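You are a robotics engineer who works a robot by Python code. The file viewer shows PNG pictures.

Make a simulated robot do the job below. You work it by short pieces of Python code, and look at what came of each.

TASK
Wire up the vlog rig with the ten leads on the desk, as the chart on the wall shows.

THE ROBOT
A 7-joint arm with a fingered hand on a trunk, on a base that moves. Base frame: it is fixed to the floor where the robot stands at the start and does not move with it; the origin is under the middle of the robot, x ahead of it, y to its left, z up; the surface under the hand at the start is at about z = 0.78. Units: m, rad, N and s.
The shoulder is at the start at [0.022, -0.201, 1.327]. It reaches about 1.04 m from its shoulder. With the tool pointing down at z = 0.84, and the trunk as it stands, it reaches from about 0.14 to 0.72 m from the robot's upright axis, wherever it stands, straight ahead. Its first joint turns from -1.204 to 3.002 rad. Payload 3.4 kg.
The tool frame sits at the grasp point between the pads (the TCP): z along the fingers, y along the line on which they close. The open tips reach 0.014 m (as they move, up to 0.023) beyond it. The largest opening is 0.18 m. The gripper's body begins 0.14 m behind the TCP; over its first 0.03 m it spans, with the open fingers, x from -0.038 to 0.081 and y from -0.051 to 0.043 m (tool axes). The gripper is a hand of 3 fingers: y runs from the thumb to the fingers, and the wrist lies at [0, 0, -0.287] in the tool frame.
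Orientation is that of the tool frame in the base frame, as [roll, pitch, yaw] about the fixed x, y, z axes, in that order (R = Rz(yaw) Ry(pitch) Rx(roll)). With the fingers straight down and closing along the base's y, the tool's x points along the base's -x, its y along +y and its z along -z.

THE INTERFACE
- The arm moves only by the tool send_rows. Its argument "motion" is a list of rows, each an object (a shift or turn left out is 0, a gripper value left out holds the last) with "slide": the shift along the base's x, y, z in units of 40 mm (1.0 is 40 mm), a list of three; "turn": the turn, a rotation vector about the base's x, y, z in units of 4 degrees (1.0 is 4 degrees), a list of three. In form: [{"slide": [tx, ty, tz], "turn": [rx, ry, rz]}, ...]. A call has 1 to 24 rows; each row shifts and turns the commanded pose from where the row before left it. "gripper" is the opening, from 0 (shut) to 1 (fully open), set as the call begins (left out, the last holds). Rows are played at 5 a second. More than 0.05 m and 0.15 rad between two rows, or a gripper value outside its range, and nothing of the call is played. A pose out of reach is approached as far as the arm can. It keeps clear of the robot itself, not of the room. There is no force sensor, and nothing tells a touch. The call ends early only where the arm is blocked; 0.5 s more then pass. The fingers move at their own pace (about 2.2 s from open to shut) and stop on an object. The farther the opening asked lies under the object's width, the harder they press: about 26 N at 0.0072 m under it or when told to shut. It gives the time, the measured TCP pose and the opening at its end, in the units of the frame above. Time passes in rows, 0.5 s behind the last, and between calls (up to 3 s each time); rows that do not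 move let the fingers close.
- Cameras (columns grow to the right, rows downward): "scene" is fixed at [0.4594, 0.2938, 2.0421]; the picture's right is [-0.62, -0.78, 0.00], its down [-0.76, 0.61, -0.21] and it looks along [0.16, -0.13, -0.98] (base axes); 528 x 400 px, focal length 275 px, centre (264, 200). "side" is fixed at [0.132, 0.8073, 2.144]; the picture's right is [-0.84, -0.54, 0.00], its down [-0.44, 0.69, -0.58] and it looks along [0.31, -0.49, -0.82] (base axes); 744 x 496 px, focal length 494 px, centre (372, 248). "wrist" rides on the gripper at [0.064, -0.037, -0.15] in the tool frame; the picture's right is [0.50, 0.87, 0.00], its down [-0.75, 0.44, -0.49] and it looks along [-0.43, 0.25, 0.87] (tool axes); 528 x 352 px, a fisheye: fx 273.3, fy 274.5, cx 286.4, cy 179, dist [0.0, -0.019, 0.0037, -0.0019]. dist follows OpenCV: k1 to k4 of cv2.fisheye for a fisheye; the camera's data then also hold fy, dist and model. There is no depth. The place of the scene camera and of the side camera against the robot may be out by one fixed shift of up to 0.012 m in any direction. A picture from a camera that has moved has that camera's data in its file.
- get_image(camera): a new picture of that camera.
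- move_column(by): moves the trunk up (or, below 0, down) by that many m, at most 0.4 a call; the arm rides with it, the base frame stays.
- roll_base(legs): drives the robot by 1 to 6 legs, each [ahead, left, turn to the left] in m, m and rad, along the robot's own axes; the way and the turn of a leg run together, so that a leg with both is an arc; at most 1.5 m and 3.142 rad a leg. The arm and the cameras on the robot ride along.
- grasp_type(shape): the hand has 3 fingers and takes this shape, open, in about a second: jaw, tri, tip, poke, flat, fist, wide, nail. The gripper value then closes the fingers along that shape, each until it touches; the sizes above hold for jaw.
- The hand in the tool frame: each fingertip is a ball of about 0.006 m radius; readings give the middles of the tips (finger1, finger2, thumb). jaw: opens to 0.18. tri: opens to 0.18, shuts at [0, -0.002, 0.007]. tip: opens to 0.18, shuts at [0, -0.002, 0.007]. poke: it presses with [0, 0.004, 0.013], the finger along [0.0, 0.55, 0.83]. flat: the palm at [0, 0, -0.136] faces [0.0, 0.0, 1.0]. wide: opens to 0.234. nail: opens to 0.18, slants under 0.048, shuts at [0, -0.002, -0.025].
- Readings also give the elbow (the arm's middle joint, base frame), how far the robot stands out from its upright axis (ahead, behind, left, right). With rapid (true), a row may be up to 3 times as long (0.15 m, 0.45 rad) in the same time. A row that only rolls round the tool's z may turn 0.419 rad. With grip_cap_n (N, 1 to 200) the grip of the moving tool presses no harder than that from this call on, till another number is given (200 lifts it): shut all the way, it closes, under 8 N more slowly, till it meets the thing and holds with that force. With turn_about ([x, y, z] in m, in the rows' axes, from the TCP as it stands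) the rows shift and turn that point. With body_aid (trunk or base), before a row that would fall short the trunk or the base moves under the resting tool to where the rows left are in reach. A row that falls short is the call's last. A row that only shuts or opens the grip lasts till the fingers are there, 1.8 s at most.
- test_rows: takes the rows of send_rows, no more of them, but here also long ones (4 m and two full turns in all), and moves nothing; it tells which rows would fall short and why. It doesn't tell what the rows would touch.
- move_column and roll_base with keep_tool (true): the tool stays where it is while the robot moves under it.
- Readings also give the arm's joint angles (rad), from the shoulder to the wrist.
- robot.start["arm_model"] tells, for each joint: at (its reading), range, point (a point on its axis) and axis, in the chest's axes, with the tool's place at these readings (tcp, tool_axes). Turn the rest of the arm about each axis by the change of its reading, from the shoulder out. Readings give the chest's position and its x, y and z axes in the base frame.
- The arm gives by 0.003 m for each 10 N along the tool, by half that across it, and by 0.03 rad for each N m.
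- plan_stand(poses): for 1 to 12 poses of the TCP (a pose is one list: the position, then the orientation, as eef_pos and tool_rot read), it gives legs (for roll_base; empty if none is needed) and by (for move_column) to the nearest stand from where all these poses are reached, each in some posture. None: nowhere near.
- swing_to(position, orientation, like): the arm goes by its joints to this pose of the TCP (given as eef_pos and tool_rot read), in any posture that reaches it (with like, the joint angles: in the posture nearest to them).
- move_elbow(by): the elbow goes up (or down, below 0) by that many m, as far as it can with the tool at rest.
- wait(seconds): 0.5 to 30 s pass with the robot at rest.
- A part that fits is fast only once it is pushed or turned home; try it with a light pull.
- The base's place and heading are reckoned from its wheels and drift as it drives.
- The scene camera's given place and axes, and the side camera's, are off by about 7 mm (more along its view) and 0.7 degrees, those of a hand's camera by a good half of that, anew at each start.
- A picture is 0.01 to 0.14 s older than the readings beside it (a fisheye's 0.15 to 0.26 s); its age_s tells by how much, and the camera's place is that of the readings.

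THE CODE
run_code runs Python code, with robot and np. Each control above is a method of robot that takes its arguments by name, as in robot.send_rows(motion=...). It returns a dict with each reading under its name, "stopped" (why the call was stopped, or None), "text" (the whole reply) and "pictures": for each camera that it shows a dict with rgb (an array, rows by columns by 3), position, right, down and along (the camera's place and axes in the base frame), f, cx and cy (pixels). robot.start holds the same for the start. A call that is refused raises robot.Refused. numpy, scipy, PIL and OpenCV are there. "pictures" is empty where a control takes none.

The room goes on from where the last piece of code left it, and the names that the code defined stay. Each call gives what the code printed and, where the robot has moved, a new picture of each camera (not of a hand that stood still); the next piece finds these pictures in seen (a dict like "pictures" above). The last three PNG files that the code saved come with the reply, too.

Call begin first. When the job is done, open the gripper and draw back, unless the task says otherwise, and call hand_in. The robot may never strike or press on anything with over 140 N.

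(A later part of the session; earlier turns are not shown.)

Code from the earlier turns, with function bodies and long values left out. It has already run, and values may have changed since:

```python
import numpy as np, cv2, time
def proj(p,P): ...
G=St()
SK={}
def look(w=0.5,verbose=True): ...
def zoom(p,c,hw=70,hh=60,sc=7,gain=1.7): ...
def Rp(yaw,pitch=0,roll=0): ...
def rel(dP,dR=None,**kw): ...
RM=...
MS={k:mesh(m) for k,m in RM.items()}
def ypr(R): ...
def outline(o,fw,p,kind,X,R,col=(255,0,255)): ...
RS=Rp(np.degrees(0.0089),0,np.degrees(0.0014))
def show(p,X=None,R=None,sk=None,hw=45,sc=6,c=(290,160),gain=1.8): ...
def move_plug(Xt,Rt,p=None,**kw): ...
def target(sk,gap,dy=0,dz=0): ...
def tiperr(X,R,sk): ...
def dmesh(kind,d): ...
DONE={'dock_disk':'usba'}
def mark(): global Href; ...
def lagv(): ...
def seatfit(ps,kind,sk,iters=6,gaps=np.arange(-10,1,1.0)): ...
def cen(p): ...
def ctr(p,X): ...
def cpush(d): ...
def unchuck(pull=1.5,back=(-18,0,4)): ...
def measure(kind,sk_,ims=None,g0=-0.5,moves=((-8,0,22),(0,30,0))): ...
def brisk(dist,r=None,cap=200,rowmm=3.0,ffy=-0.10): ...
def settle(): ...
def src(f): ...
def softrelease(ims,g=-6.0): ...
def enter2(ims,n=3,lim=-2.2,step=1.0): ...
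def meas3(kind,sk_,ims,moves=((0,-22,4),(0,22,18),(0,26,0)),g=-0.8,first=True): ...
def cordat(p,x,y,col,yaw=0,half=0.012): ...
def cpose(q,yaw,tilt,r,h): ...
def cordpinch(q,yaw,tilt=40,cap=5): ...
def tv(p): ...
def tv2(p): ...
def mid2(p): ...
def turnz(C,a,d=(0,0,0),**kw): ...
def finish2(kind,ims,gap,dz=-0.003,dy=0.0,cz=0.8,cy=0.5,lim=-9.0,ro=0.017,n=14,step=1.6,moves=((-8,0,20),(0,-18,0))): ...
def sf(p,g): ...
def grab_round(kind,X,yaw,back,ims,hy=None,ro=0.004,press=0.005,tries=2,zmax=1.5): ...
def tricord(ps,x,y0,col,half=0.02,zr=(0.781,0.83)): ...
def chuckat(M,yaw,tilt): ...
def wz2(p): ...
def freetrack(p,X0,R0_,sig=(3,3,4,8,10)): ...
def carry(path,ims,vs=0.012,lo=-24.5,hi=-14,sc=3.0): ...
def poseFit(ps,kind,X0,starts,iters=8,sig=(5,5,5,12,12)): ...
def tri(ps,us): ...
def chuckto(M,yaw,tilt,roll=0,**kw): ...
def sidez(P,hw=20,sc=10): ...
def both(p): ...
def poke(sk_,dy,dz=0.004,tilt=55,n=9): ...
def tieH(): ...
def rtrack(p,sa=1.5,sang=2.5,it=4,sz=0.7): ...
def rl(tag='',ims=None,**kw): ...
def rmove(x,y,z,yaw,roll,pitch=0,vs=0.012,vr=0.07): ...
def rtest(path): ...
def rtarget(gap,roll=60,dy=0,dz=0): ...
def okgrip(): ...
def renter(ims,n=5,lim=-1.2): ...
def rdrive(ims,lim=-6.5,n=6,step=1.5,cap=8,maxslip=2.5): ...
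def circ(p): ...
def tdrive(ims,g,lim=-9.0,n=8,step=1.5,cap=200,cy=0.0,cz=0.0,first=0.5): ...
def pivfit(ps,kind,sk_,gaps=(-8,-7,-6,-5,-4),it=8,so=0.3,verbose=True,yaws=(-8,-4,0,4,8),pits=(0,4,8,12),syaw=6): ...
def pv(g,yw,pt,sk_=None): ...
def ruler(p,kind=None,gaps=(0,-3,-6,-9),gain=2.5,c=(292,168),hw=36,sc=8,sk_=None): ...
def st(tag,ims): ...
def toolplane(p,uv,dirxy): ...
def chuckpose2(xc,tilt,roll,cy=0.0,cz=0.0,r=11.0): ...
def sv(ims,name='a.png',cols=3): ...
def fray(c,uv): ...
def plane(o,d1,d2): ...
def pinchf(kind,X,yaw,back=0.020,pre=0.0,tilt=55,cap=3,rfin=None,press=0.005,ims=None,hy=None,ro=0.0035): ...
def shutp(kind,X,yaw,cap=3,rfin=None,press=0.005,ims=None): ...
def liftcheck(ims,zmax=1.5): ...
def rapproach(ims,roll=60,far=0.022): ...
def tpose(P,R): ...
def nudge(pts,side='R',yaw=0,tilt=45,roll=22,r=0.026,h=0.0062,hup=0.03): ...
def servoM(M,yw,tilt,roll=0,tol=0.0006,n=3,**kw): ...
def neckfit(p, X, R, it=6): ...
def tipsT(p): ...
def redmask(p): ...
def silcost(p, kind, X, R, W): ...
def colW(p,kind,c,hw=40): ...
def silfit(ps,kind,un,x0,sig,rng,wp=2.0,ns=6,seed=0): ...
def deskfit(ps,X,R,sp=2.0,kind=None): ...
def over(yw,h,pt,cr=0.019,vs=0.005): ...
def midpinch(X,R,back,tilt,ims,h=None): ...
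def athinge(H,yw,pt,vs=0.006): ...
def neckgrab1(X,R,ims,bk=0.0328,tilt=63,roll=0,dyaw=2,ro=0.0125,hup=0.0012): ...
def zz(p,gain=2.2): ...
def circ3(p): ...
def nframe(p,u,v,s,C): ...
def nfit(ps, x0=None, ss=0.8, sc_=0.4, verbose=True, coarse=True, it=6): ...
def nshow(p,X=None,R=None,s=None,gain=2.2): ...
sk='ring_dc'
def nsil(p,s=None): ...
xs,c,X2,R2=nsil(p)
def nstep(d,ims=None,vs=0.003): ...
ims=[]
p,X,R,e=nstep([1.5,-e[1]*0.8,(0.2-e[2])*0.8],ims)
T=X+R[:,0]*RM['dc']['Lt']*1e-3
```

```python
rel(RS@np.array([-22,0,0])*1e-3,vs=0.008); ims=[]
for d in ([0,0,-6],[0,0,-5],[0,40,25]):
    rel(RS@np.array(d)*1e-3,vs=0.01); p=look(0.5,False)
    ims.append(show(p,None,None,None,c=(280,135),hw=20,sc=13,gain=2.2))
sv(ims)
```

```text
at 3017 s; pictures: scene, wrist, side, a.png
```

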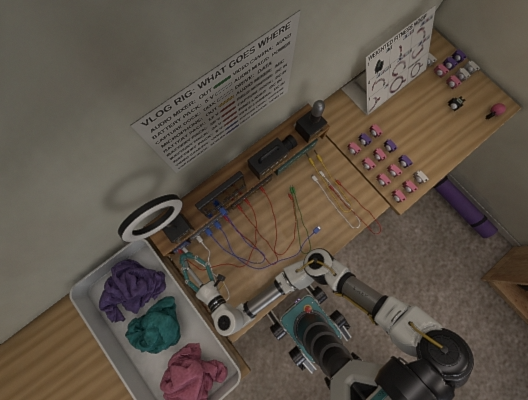

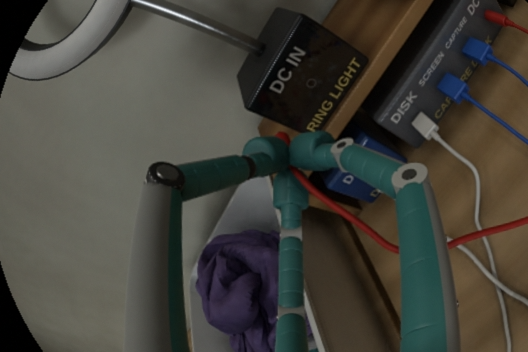

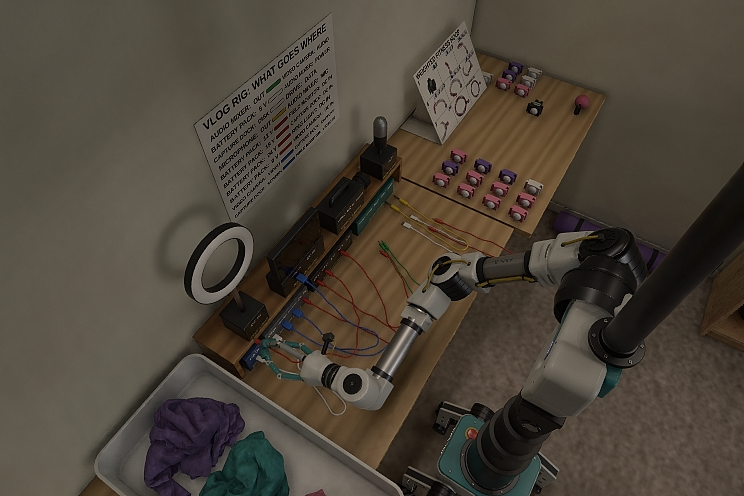

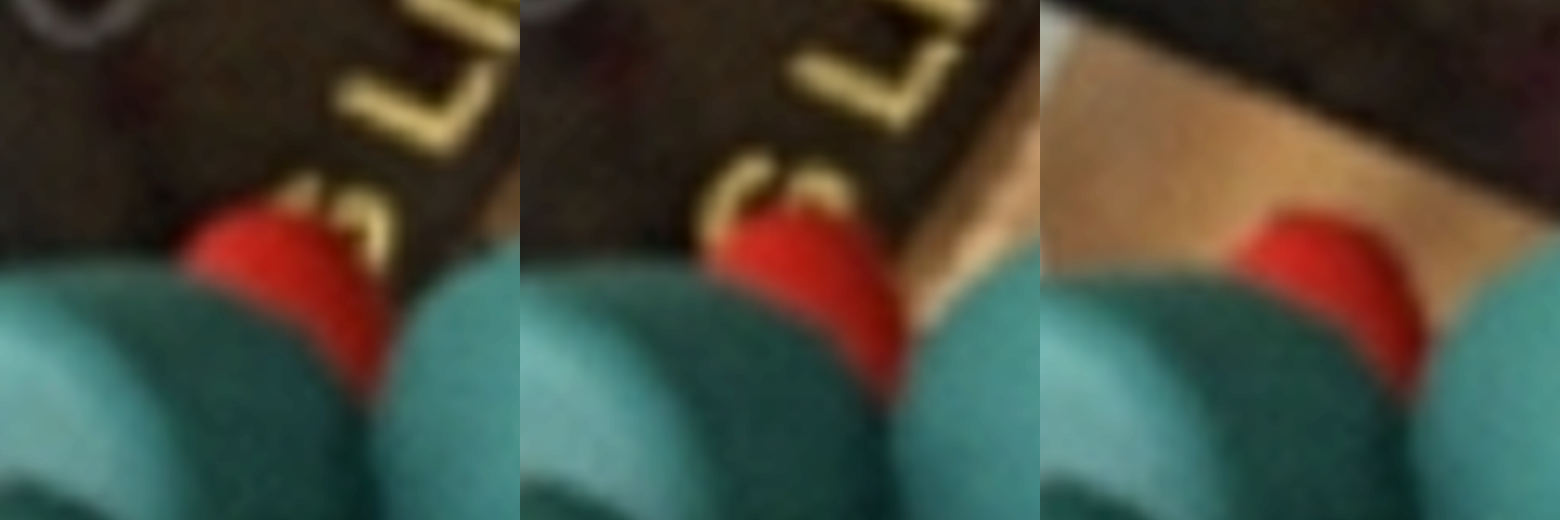

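```python
ms=MS['dc']; V=ms['V']*1e3
print(sorted(set((round(float(v[0]),2),round(float(np.hypot(v[1],v[2])),2)) for v in V)))
print(ms['m']); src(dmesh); print(tipsT(p),circ3(p),G.Cn)
X,R=nfit(p); print(np.round(ypr(R),1))
ims=[show(p,X,R,None,c=(284,145),hw=30,sc=9,gain=2.2),show(p,None,None,None,c=(284,145),hw=30,sc=9,gain=2.2)]
sv(ims)
```

```text
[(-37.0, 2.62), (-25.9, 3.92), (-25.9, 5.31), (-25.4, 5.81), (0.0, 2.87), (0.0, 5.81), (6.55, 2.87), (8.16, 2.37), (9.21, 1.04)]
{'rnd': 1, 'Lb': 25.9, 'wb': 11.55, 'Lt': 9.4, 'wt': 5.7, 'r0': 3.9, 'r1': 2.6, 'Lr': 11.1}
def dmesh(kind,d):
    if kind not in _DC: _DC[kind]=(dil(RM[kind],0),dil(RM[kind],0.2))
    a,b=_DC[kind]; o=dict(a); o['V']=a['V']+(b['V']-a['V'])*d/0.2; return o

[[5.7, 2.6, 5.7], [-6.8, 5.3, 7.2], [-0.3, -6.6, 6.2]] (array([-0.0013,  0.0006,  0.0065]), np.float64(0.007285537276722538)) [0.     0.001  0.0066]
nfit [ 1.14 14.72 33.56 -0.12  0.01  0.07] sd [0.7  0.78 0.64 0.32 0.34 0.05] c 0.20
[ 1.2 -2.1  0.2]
at 3017 s; pictures: a.png
```

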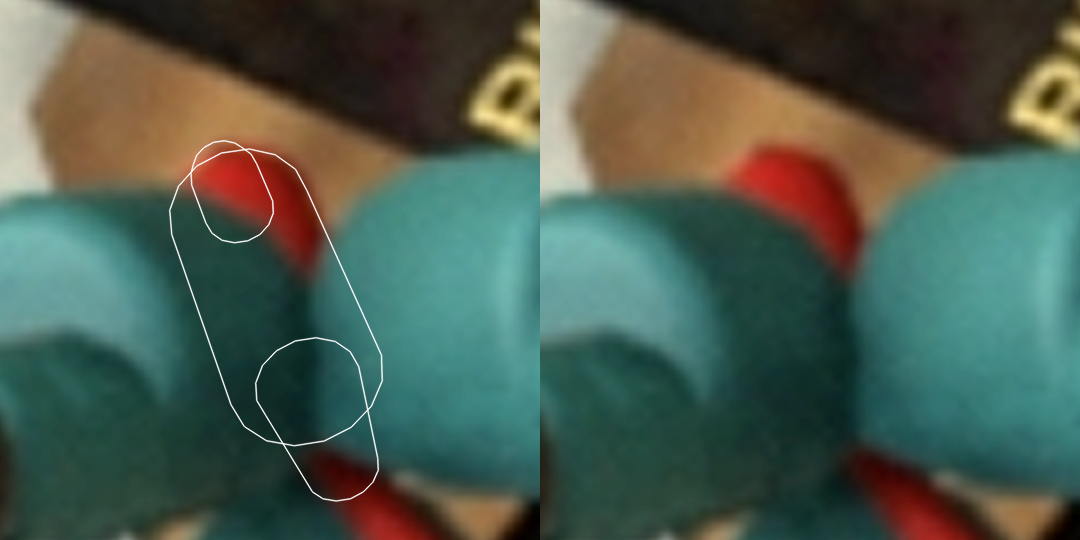

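```python
G.sn=36.7; G.xn[2]=36.7
X,R=nfit(p,ss=0.3); print(np.round(ypr(R),1))
Xt,Rt=target(sk,18e-3); move_plug(Xt,Rp(0.5,-0.5),vs=0.012,vr=0.04)
p=look(0.5,False); X,R=nfit(p,ss=0.3); e=tiperr(X,R,sk); print(np.round(ypr(R),1),np.round(e,1),np.round(cen(p),1))
def nstep(d,ims=None,vs=0.003):
    rel(RS@np.array(d)*1e-3,vs=vs); p=look(0.5,False)
    X,R=nfit(p,verbose=False,ss=0.3); xs,c,X2,R2=nsil(p)
    e1,e2=tiperr(X,R,sk),tiperr(X2,R2,sk)
    print(np.round(d,1),'| uv',np.round(G.xn[:3],1),np.round(xs,1),'tip',np.round(e1,1),np.round(e2,1),'cen',np.round(cen(p),1),'lag',np.round(lagv(),1),'w',G.r['width'],'ang',np.round(ypr(R)[:2],1))
    if ims is not None: ims.append(nshow(p,X,R,sk,gain=3))
    return p,X,R,(e1+e2)/2
mark(); ims=[]
p,X,R,e=nstep([-7-e[0],-e[1],-e[2]],ims,vs=0.005)
p,X,R,e=nstep([2,-e[1]*0.8,-e[2]*0.8],ims)
p,X,R,e=nstep([1.5,-e[1]*0.7,-e[2]*0.7],ims)
sv(ims)
```

```text
nfit [-0.55 12.24 36.67 -0.21  0.02  0.07] sd [0.53 0.64 0.28 0.32 0.33 0.05] c 0.21
[ 2.9 -4.6  0.2]
nfit [ 0.37 12.75 36.63 -0.14  0.03  0.08] sd [0.67 0.67 0.29 0.34 0.33 0.06] c 0.23
[-0.1  0.1 -0.3] [-18.9  -0.3   1.5] [-64.9   0.5   2. ]
[11.9  0.3 -1.5] | uv [-0.1 12.6 36.7] [ 0.5 12.5] tip [-7.1  1.1  0. ] [-7.1  0.6 -0. ] cen [-53.3   1.7   0.7] lag [-0.2  0.9  0.2] w 0.0052 ang [ 0.3 -0.1]
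[ 2.  -0.7  0. ] | uv [ 0.3 13.  36.6] [ 1.2 13.5] tip [-4.8  0.2  0.3] [-4.7 -0.7  0.8] cen [-50.8   1.    0.7] lag [0.3 0.8 0.1] w 0.0052 ang [-0.1  0.3]
[ 1.5  0.2 -0.4] | uv [ 0.4 13.5 36.6] [ 1.4 13.8] tip [-3.2 -0.2 -0.6] [-3.  -1.2 -0.1] cen [-49.1   0.6  -0.4] lag [ 0.5  0.3 -0.6] w 0.0052 ang [-0.2  0.8]
at 3023 s; pictures: scene, wrist, side, a.png
```

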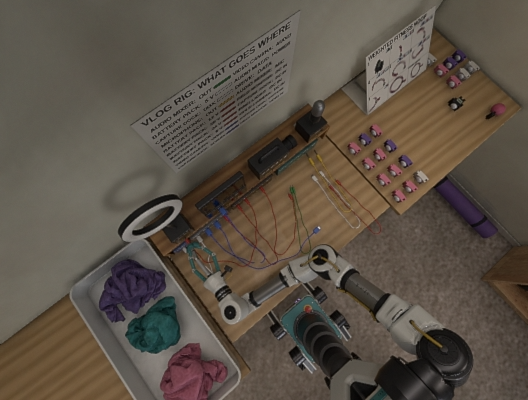

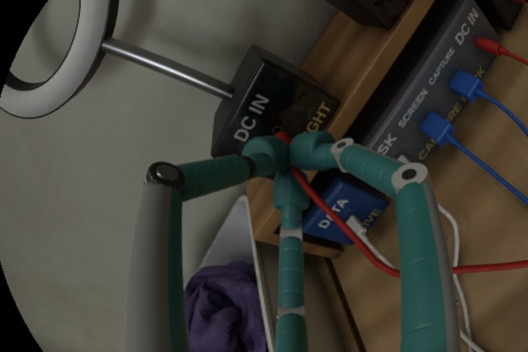

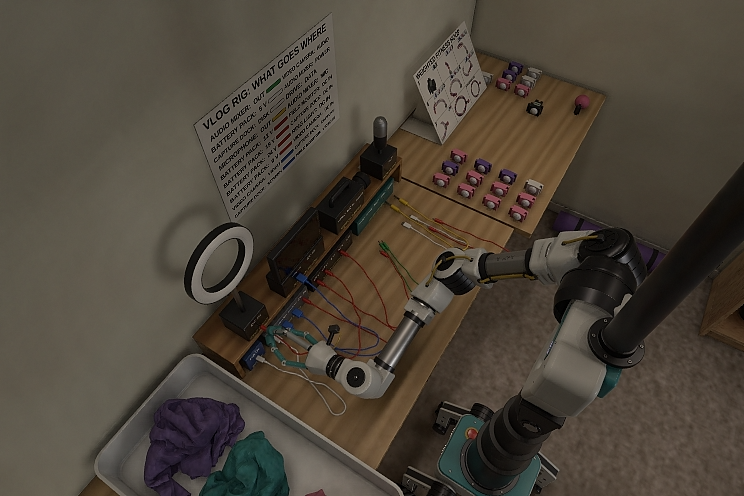

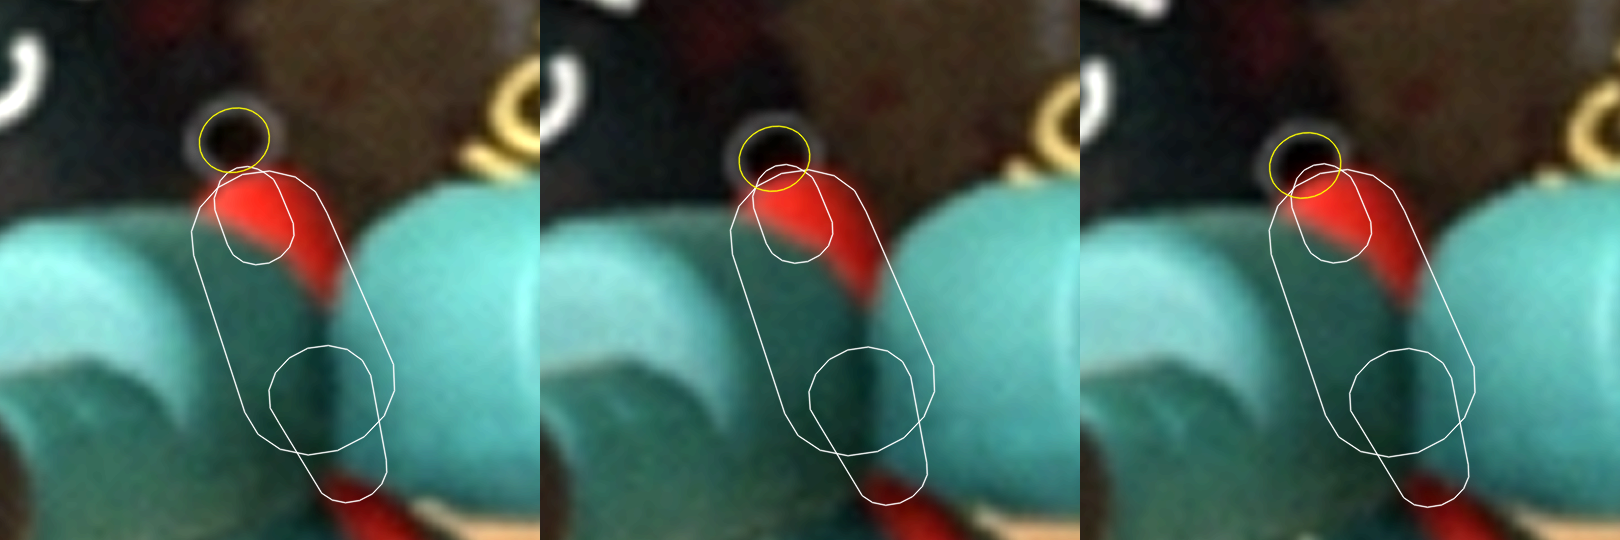

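```python
ims=[]
p,X,R,e=nstep([1.3,0.6,0.4],ims)
for i in range(4):
    u0=G.xn[:2].copy()
    p,X,R,e=nstep([1.3,np.clip(-e[1]*0.5,-0.4,0.4),np.clip(-e[2]*0.5,-0.4,0.4)],ims)
    if np.linalg.norm(G.xn[:2]-[0.3,13.2])>3.5 or lagv()[0]<-1.5: break
sv(ims)
```

```text
[1.3 0.6 0.4] | uv [ 1.6 13.8 36.6] [ 1.3 13.5] tip [-1.5 -0.1  0.3] [-1.4 -0.2  0.3] cen [-47.5   1.6   0.3] lag [ 0.7  0.6 -0.3] w 0.0052 ang [-1.3  1.2]
[ 1.3  0.1 -0.2] | uv [ 1.3 13.3 36.5] [ 1.3 13.5] tip [-0.3  0.9 -0.3] [-0.1  0.4  0. ] cen [-46.2   2.1  -0.1] lag [ 0.8  1.1 -0.5] w 0.0052 ang [-1.   0.7]
[ 1.3 -0.3  0.1] | uv [ 0.7 13.5 36.7] [ 1.6 13.4] tip [ 0.9  0.1 -0.1] [ 0.9 -0.7 -0.1] cen [-45.2   1.3  -0.1] lag [ 0.5  0.6 -0.6] w 0.0052 ang [-0.4  0.8]
[1.3 0.1 0. ] | uv [ 0.6 13.6 36.7] [ 1.3 12.9] tip [2.1 0.  0.1] [ 2.2 -0.5 -0.4] cen [-44.    1.2  -0.1] lag [ 0.4  0.4 -0.6] w 0.0052 ang [-0.3  0.9]
[1.3 0.1 0.1] | uv [ 0.1 13.9 36.6] [ 0.2 12.9] tip [3.3 0.  0.1] [ 3.5 -0.3 -0.5] cen [-42.8   0.8  -0.4] lag [ 0.4 -0.3 -0.7] w 0.0047 ang [0.2 1.1]
at 3029 s; pictures: scene, wrist, side, a.png
```

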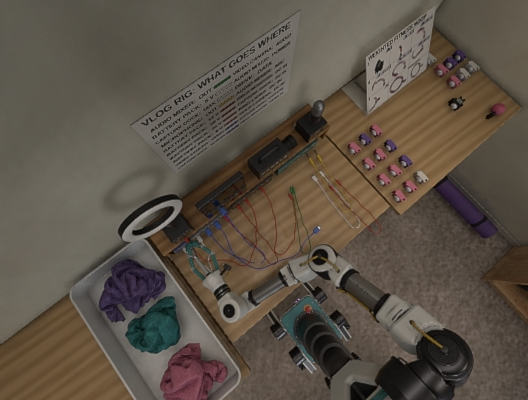

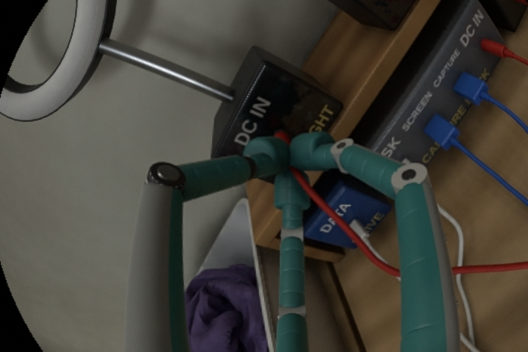

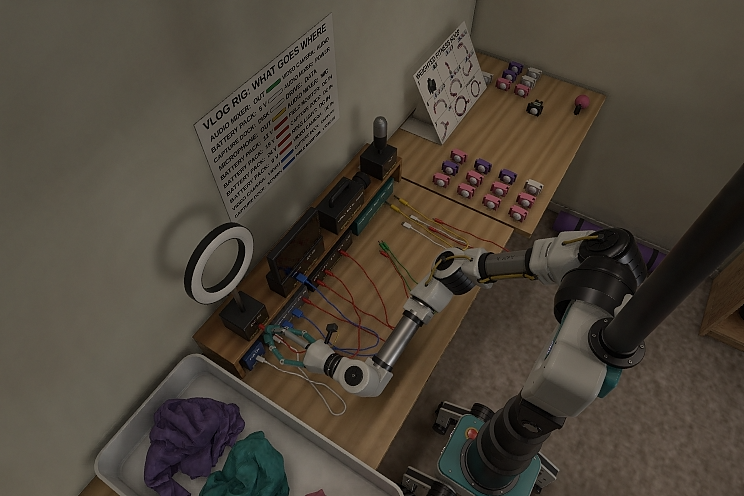

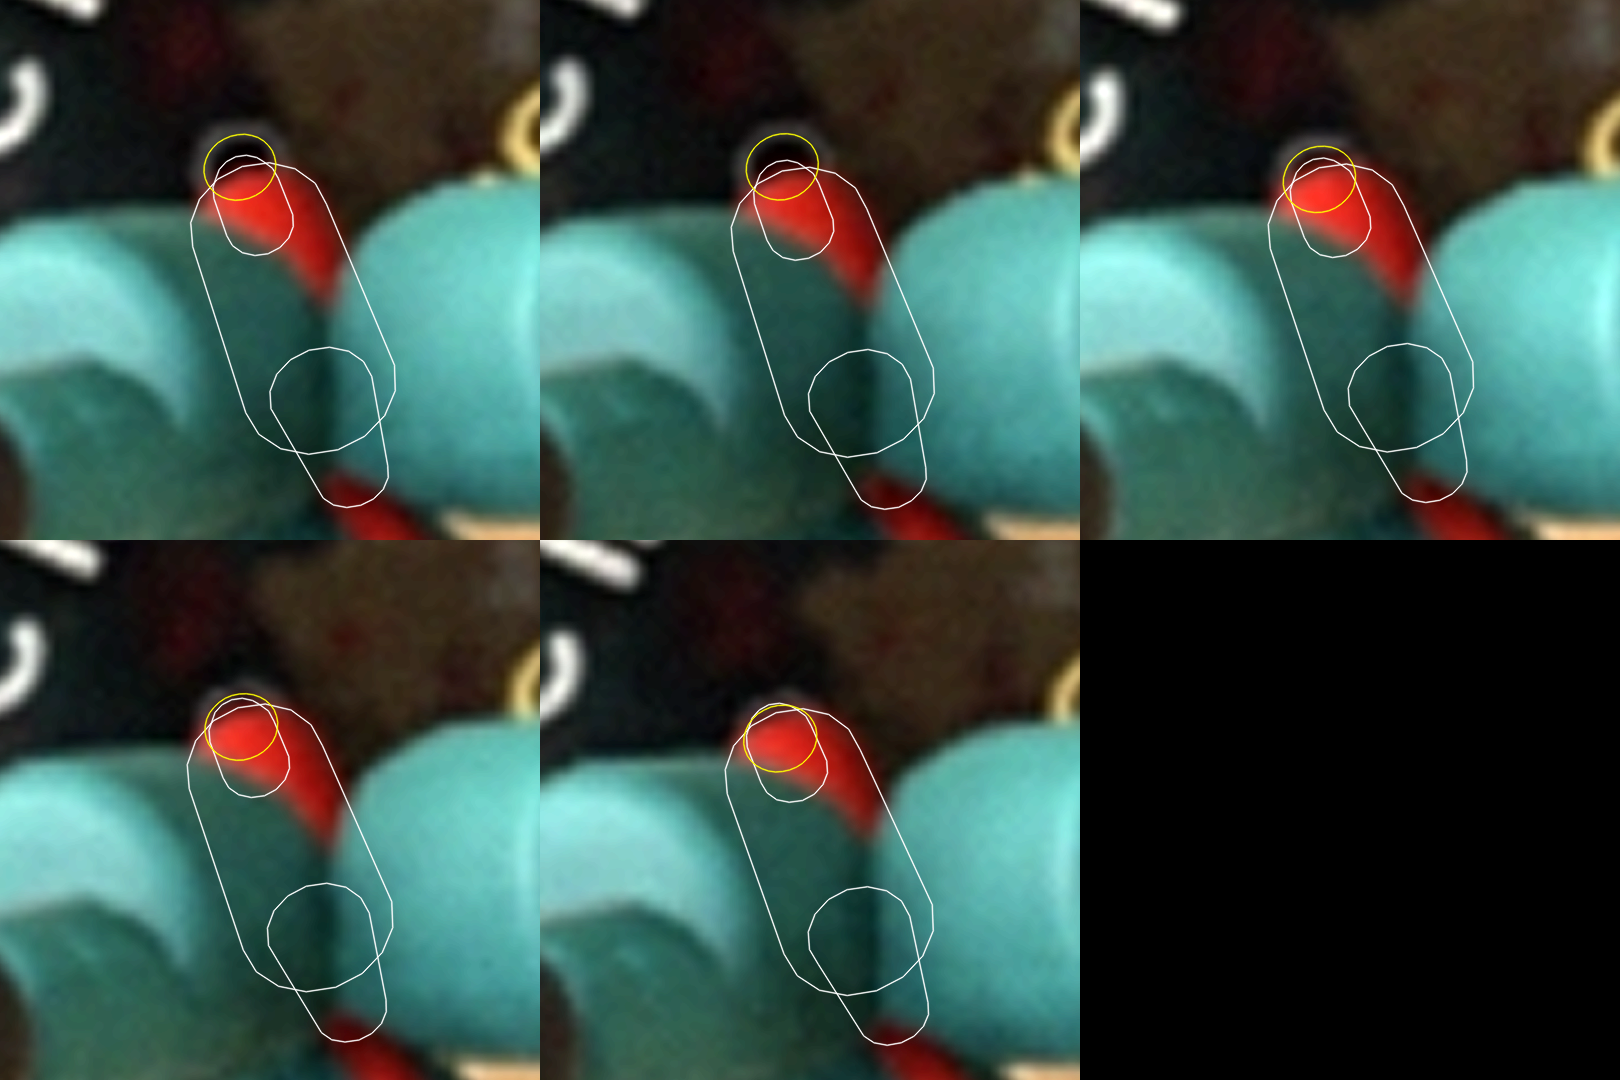

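```python
ims=[]
for i in range(6):
    c=cen(G.p)
    p=cpush([1.6,np.clip(0.7-c[1],-1,1)*0.6,np.clip(-0.2-c[2],-1,1)*0.6]); ims.append(nshow(p,None,None,sk,gain=3))
    if lagv()[0]<-4: break
print(tipsT(p)); sv(ims)
```

```text
[ 1.6 -0.1  0.1] cen [-42.2   1.7  -0.5] lag [-0.7  0.6 -0.9] w 0.0047
[ 1.6 -0.6  0.2] cen [-41.1   0.5   0.2] lag [-1.1  0.  -0.4] w 0.0047
[ 1.6  0.1 -0.2] cen [-40.9   0.8  -0.9] lag [-2.4  0.6 -1.1] w 0.0047
[ 1.6 -0.1  0.4] cen [-40.4   1.   -1.2] lag [-3.5  0.8 -1.8] w 0.0046
[ 1.6 -0.2  0.6] cen [-39.2   1.   -0.9] lag [-3.8  1.2 -1.6] w 0.0047
[ 1.6 -0.2  0.4] cen [-36.5   0.1  -1.4] lag [-2.6  0.5 -2.5] w 0.0047
[[5.7, 2.6, 5.7], [-6.3, 6.9, 6.8], [0.3, -5.0, 6.1]]
at 3035 s; pictures: scene, wrist, side, a.png
```

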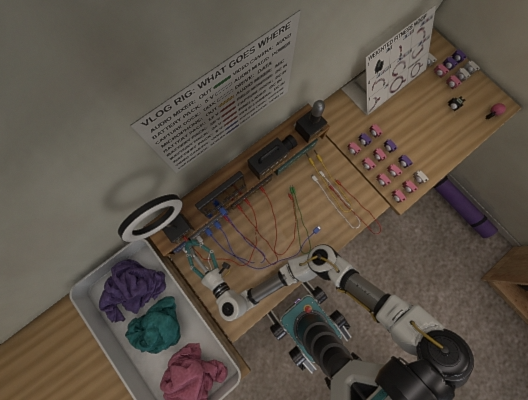

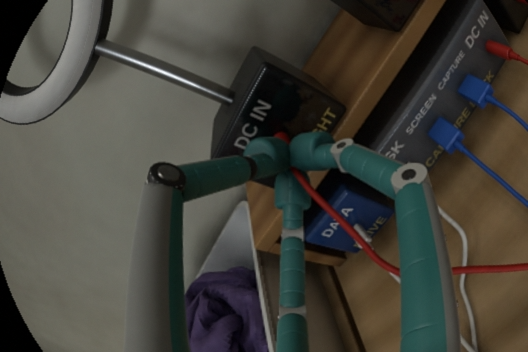

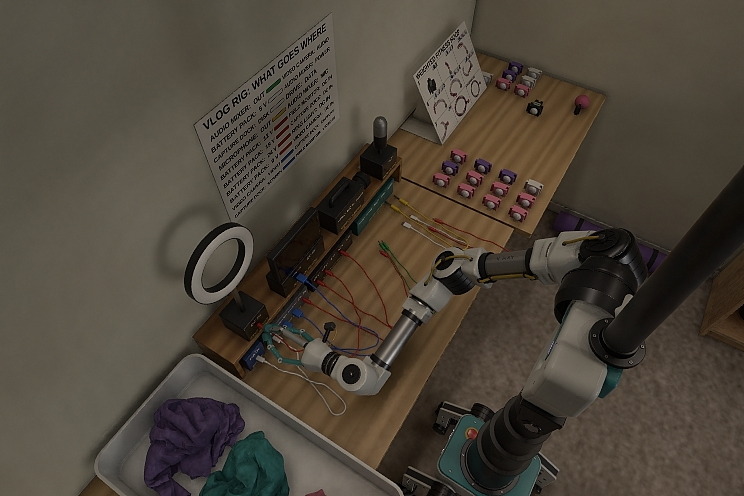

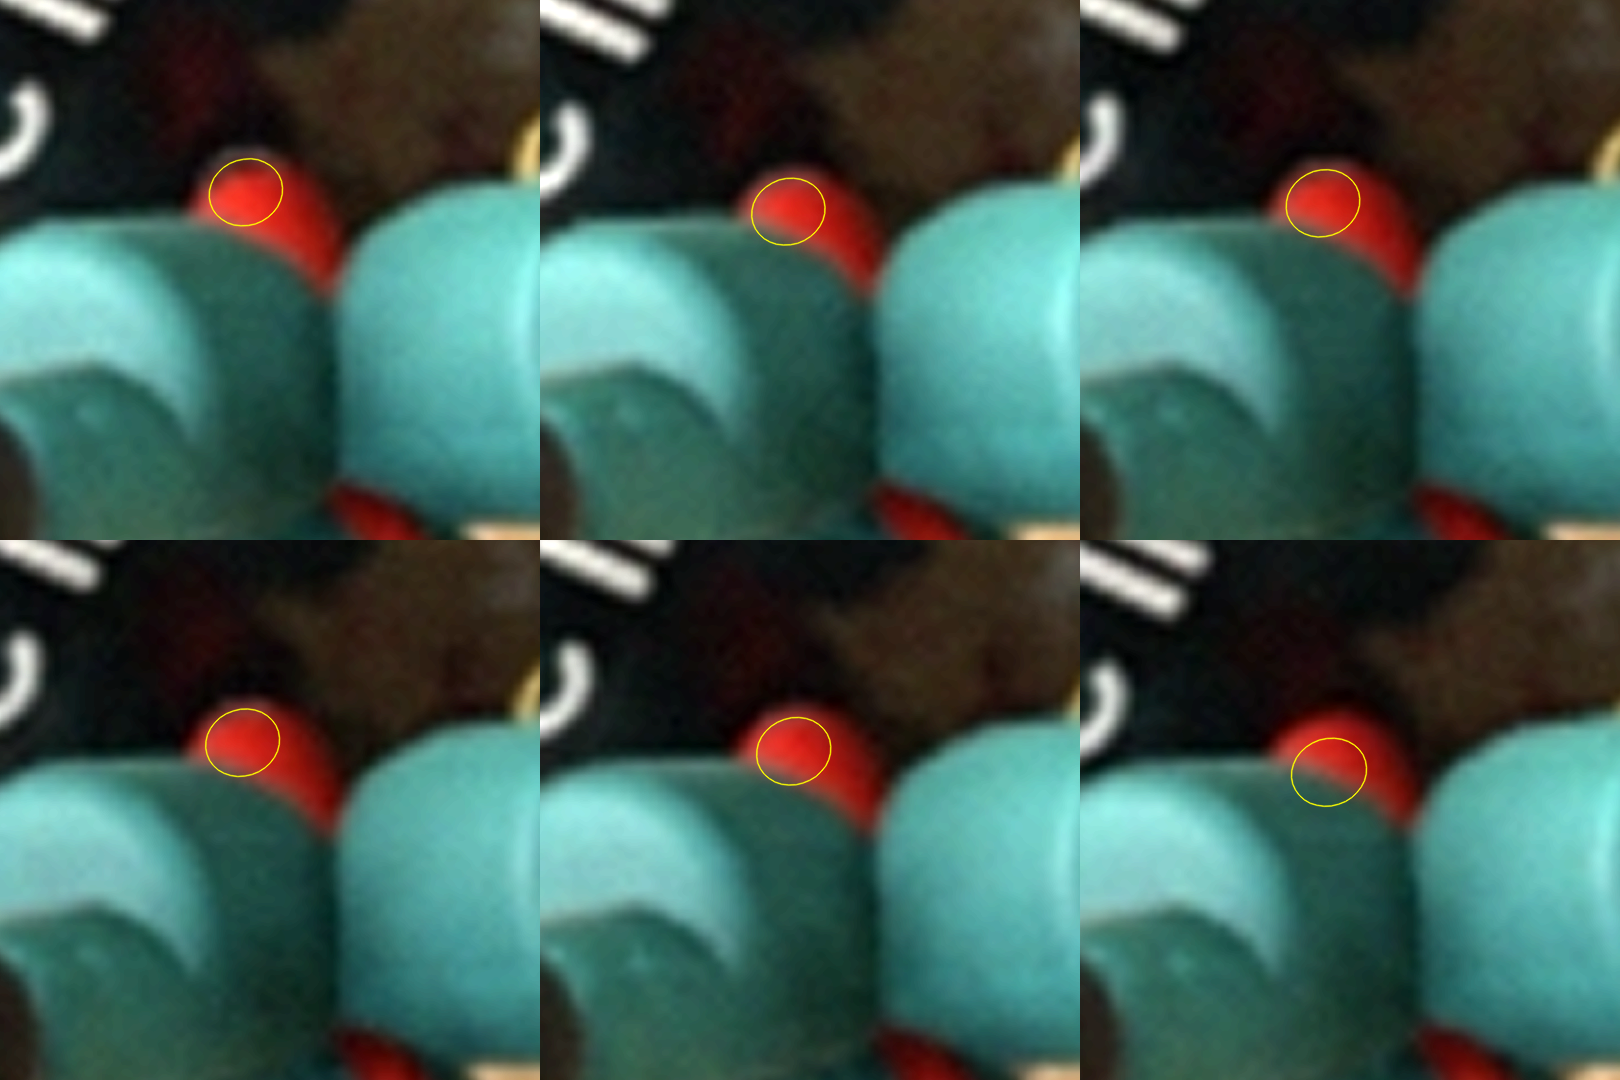

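```python
ims=[]
for i in range(6):
    c=cen(G.p)
    p=cpush([1.7,np.clip(0.6-c[1],-1,1)*0.6,np.clip(-0.5-c[2],-1,1)*0.6]); ims.append(nshow(p,None,None,sk,gain=3))
    if lagv()[0]<-7.5: break
print(tipsT(p)); sv(ims[-3:])
```

```text
[1.7 0.3 0.6] cen [-35.3   0.5  -0.6] lag [-3.1  0.5 -2.3] w 0.0047
[1.7 0.1 0.1] cen [-34.5   0.5   0.1] lag [-4.   0.4 -1.6] w 0.0047
[ 1.7  0.1 -0.4] cen [-34.1   0.5  -0.1] lag [-5.3  0.4 -1.4] w 0.005
[ 1.7  0.  -0.3] cen [-33.5   1.    0.3] lag [-6.2  0.6 -1.1] w 0.0054
[ 1.7 -0.3 -0.5] cen [-32.8   0.9   0.4] lag [-7.1  1.1 -0.6] w 0.0058
[ 1.7 -0.2 -0.5] cen [-32.4   0.4   0.2] lag [-8.4  1.3 -0.3] w 0.0058
[[5.9, -0.7, 5.5], [-4.5, 7.8, 6.8], [0.2, -3.6, 5.1]]
at 3041 s; pictures: scene, wrist, side, a.png
```

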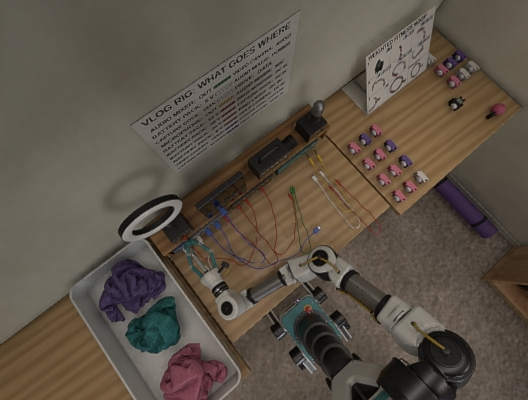

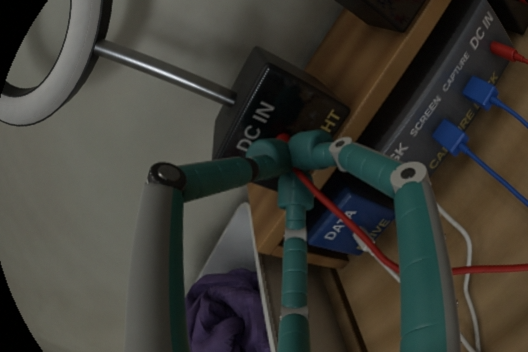

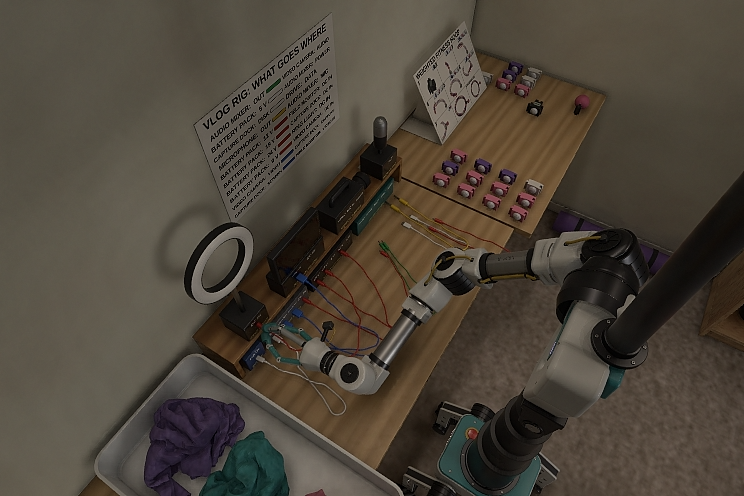

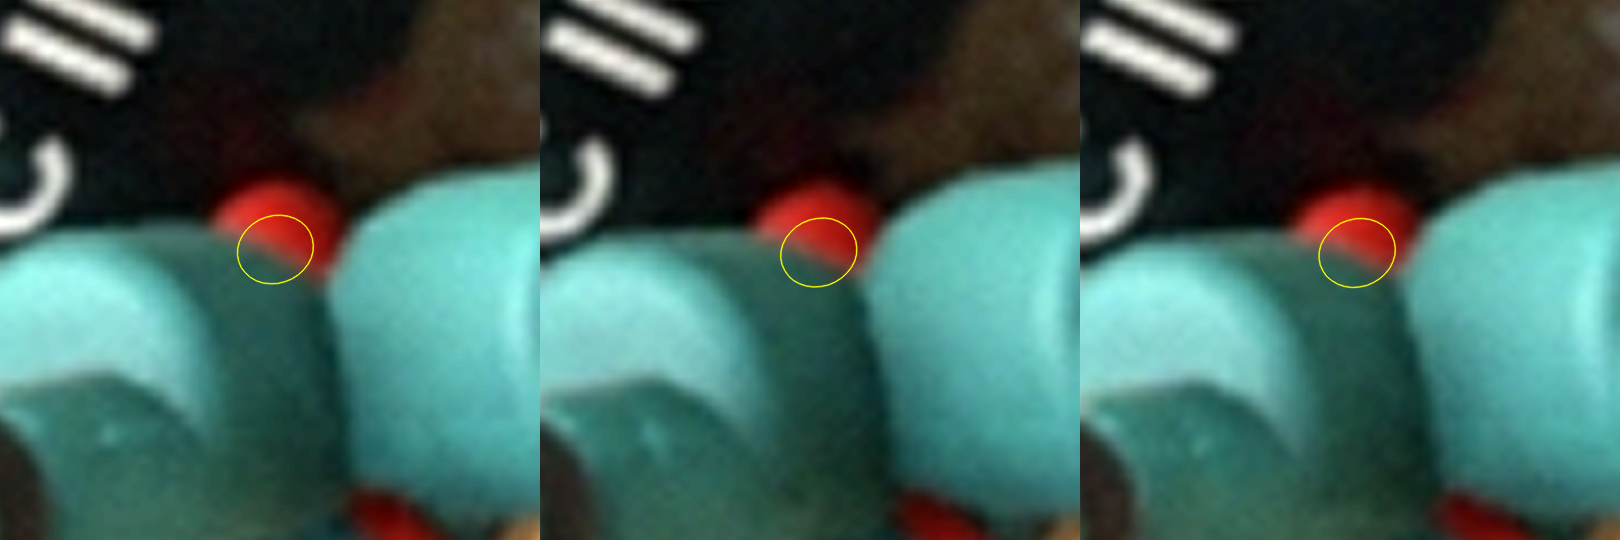

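```python
unchuck(pull=1.2,back=(-8,0,8)); ims=[]
x=measure('dc',sk,ims); print(np.round(x,2)); sv(ims)
```

```text
[-8.4  1.2 -0.2] cen [-33.4   0.5  -0.3] lag [-1.   0.3 -0.6] w 0.0051
[-2.2  0.   0. ] cen [-33.9   0.3  -0. ] lag [ 0.4 -0.1 -0.8] w 0.0047
[0.8 0.  0. ] cen [-33.7   0.7  -0.5] lag [-0.2 -0.  -0.7] w 0.0046
ring_dc body front (gap,y,z) [-1.6   0.01  0.08] ypr [0.5 0.2 0. ] dl 0.37 cost 0.2
[-1.6   0.01  0.08  0.45  0.22  0.37  0.  ]
at 3051 s; pictures: scene, wrist, side, a.png
```

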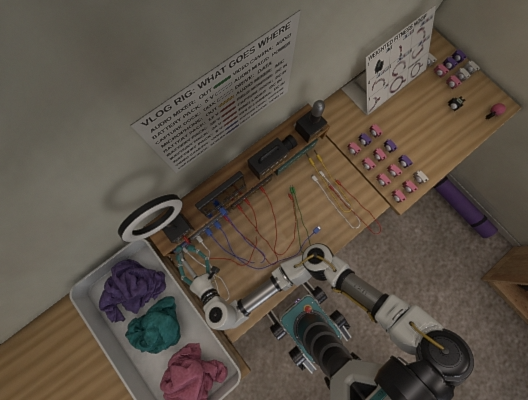

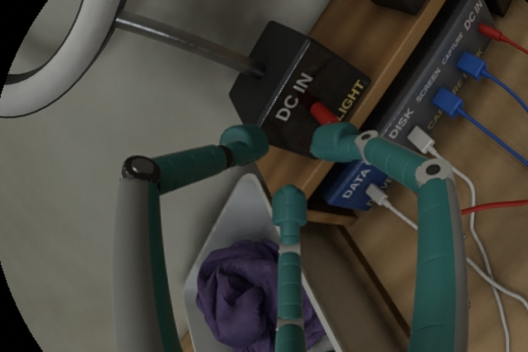

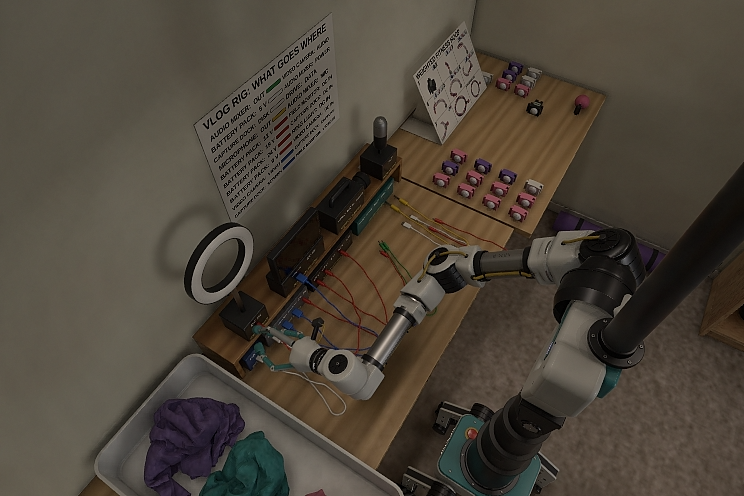

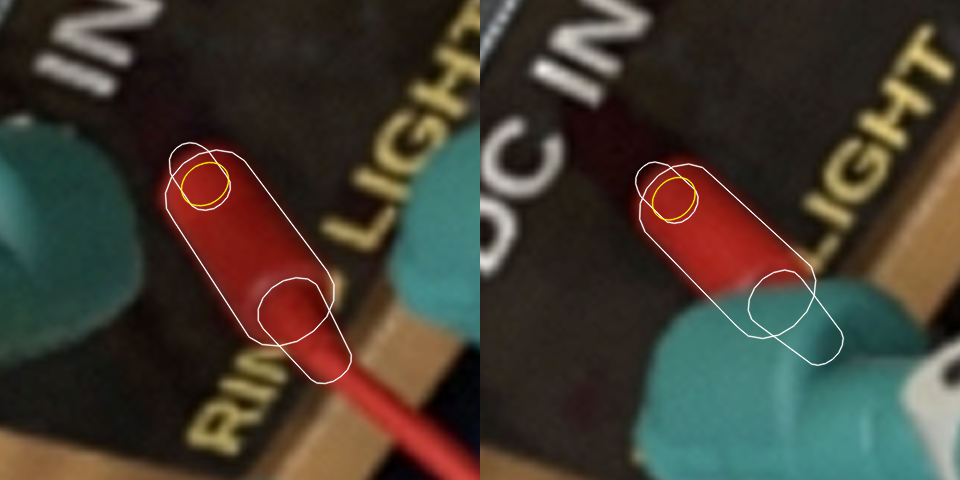

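```python
rel(RS@np.array([0,-25,6])*1e-3,vs=0.015); ps=[look(0.5,False)]
for d in ((0,-30,6),(10,0,20),(0,-25,0)):
    rel(RS@np.array(d)*1e-3,vs=0.015); ps.append(look(0.5,False))
x,(m_,X,R)=seatfit(ps,'dc',sk,10,gaps=[-0.8]); print(np.round(x,2))
ims=[show(q,X,R,sk,c=ctr(q,X-RS[:,0]*0.012),hw=30,sc=8,gain=2.5) for q in ps]; sv(ims,cols=4); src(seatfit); print(DONE)
```

```text
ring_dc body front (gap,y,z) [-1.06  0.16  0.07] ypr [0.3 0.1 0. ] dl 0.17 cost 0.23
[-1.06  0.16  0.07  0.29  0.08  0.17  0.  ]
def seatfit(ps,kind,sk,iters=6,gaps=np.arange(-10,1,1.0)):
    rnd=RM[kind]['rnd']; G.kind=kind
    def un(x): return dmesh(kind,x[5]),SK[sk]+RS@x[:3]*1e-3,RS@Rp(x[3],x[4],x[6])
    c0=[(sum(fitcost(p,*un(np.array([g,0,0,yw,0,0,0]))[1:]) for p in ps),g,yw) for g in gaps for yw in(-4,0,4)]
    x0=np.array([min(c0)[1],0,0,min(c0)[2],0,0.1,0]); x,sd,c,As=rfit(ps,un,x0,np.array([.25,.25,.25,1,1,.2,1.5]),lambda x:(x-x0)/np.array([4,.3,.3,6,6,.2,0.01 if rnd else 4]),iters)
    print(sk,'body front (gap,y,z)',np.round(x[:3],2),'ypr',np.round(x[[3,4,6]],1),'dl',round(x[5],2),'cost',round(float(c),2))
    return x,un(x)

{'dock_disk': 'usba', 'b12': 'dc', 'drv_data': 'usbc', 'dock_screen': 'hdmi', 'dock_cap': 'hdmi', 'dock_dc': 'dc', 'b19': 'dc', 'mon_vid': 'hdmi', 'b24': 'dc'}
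at 3057 s; pictures: scene, wrist, side, a.png
```

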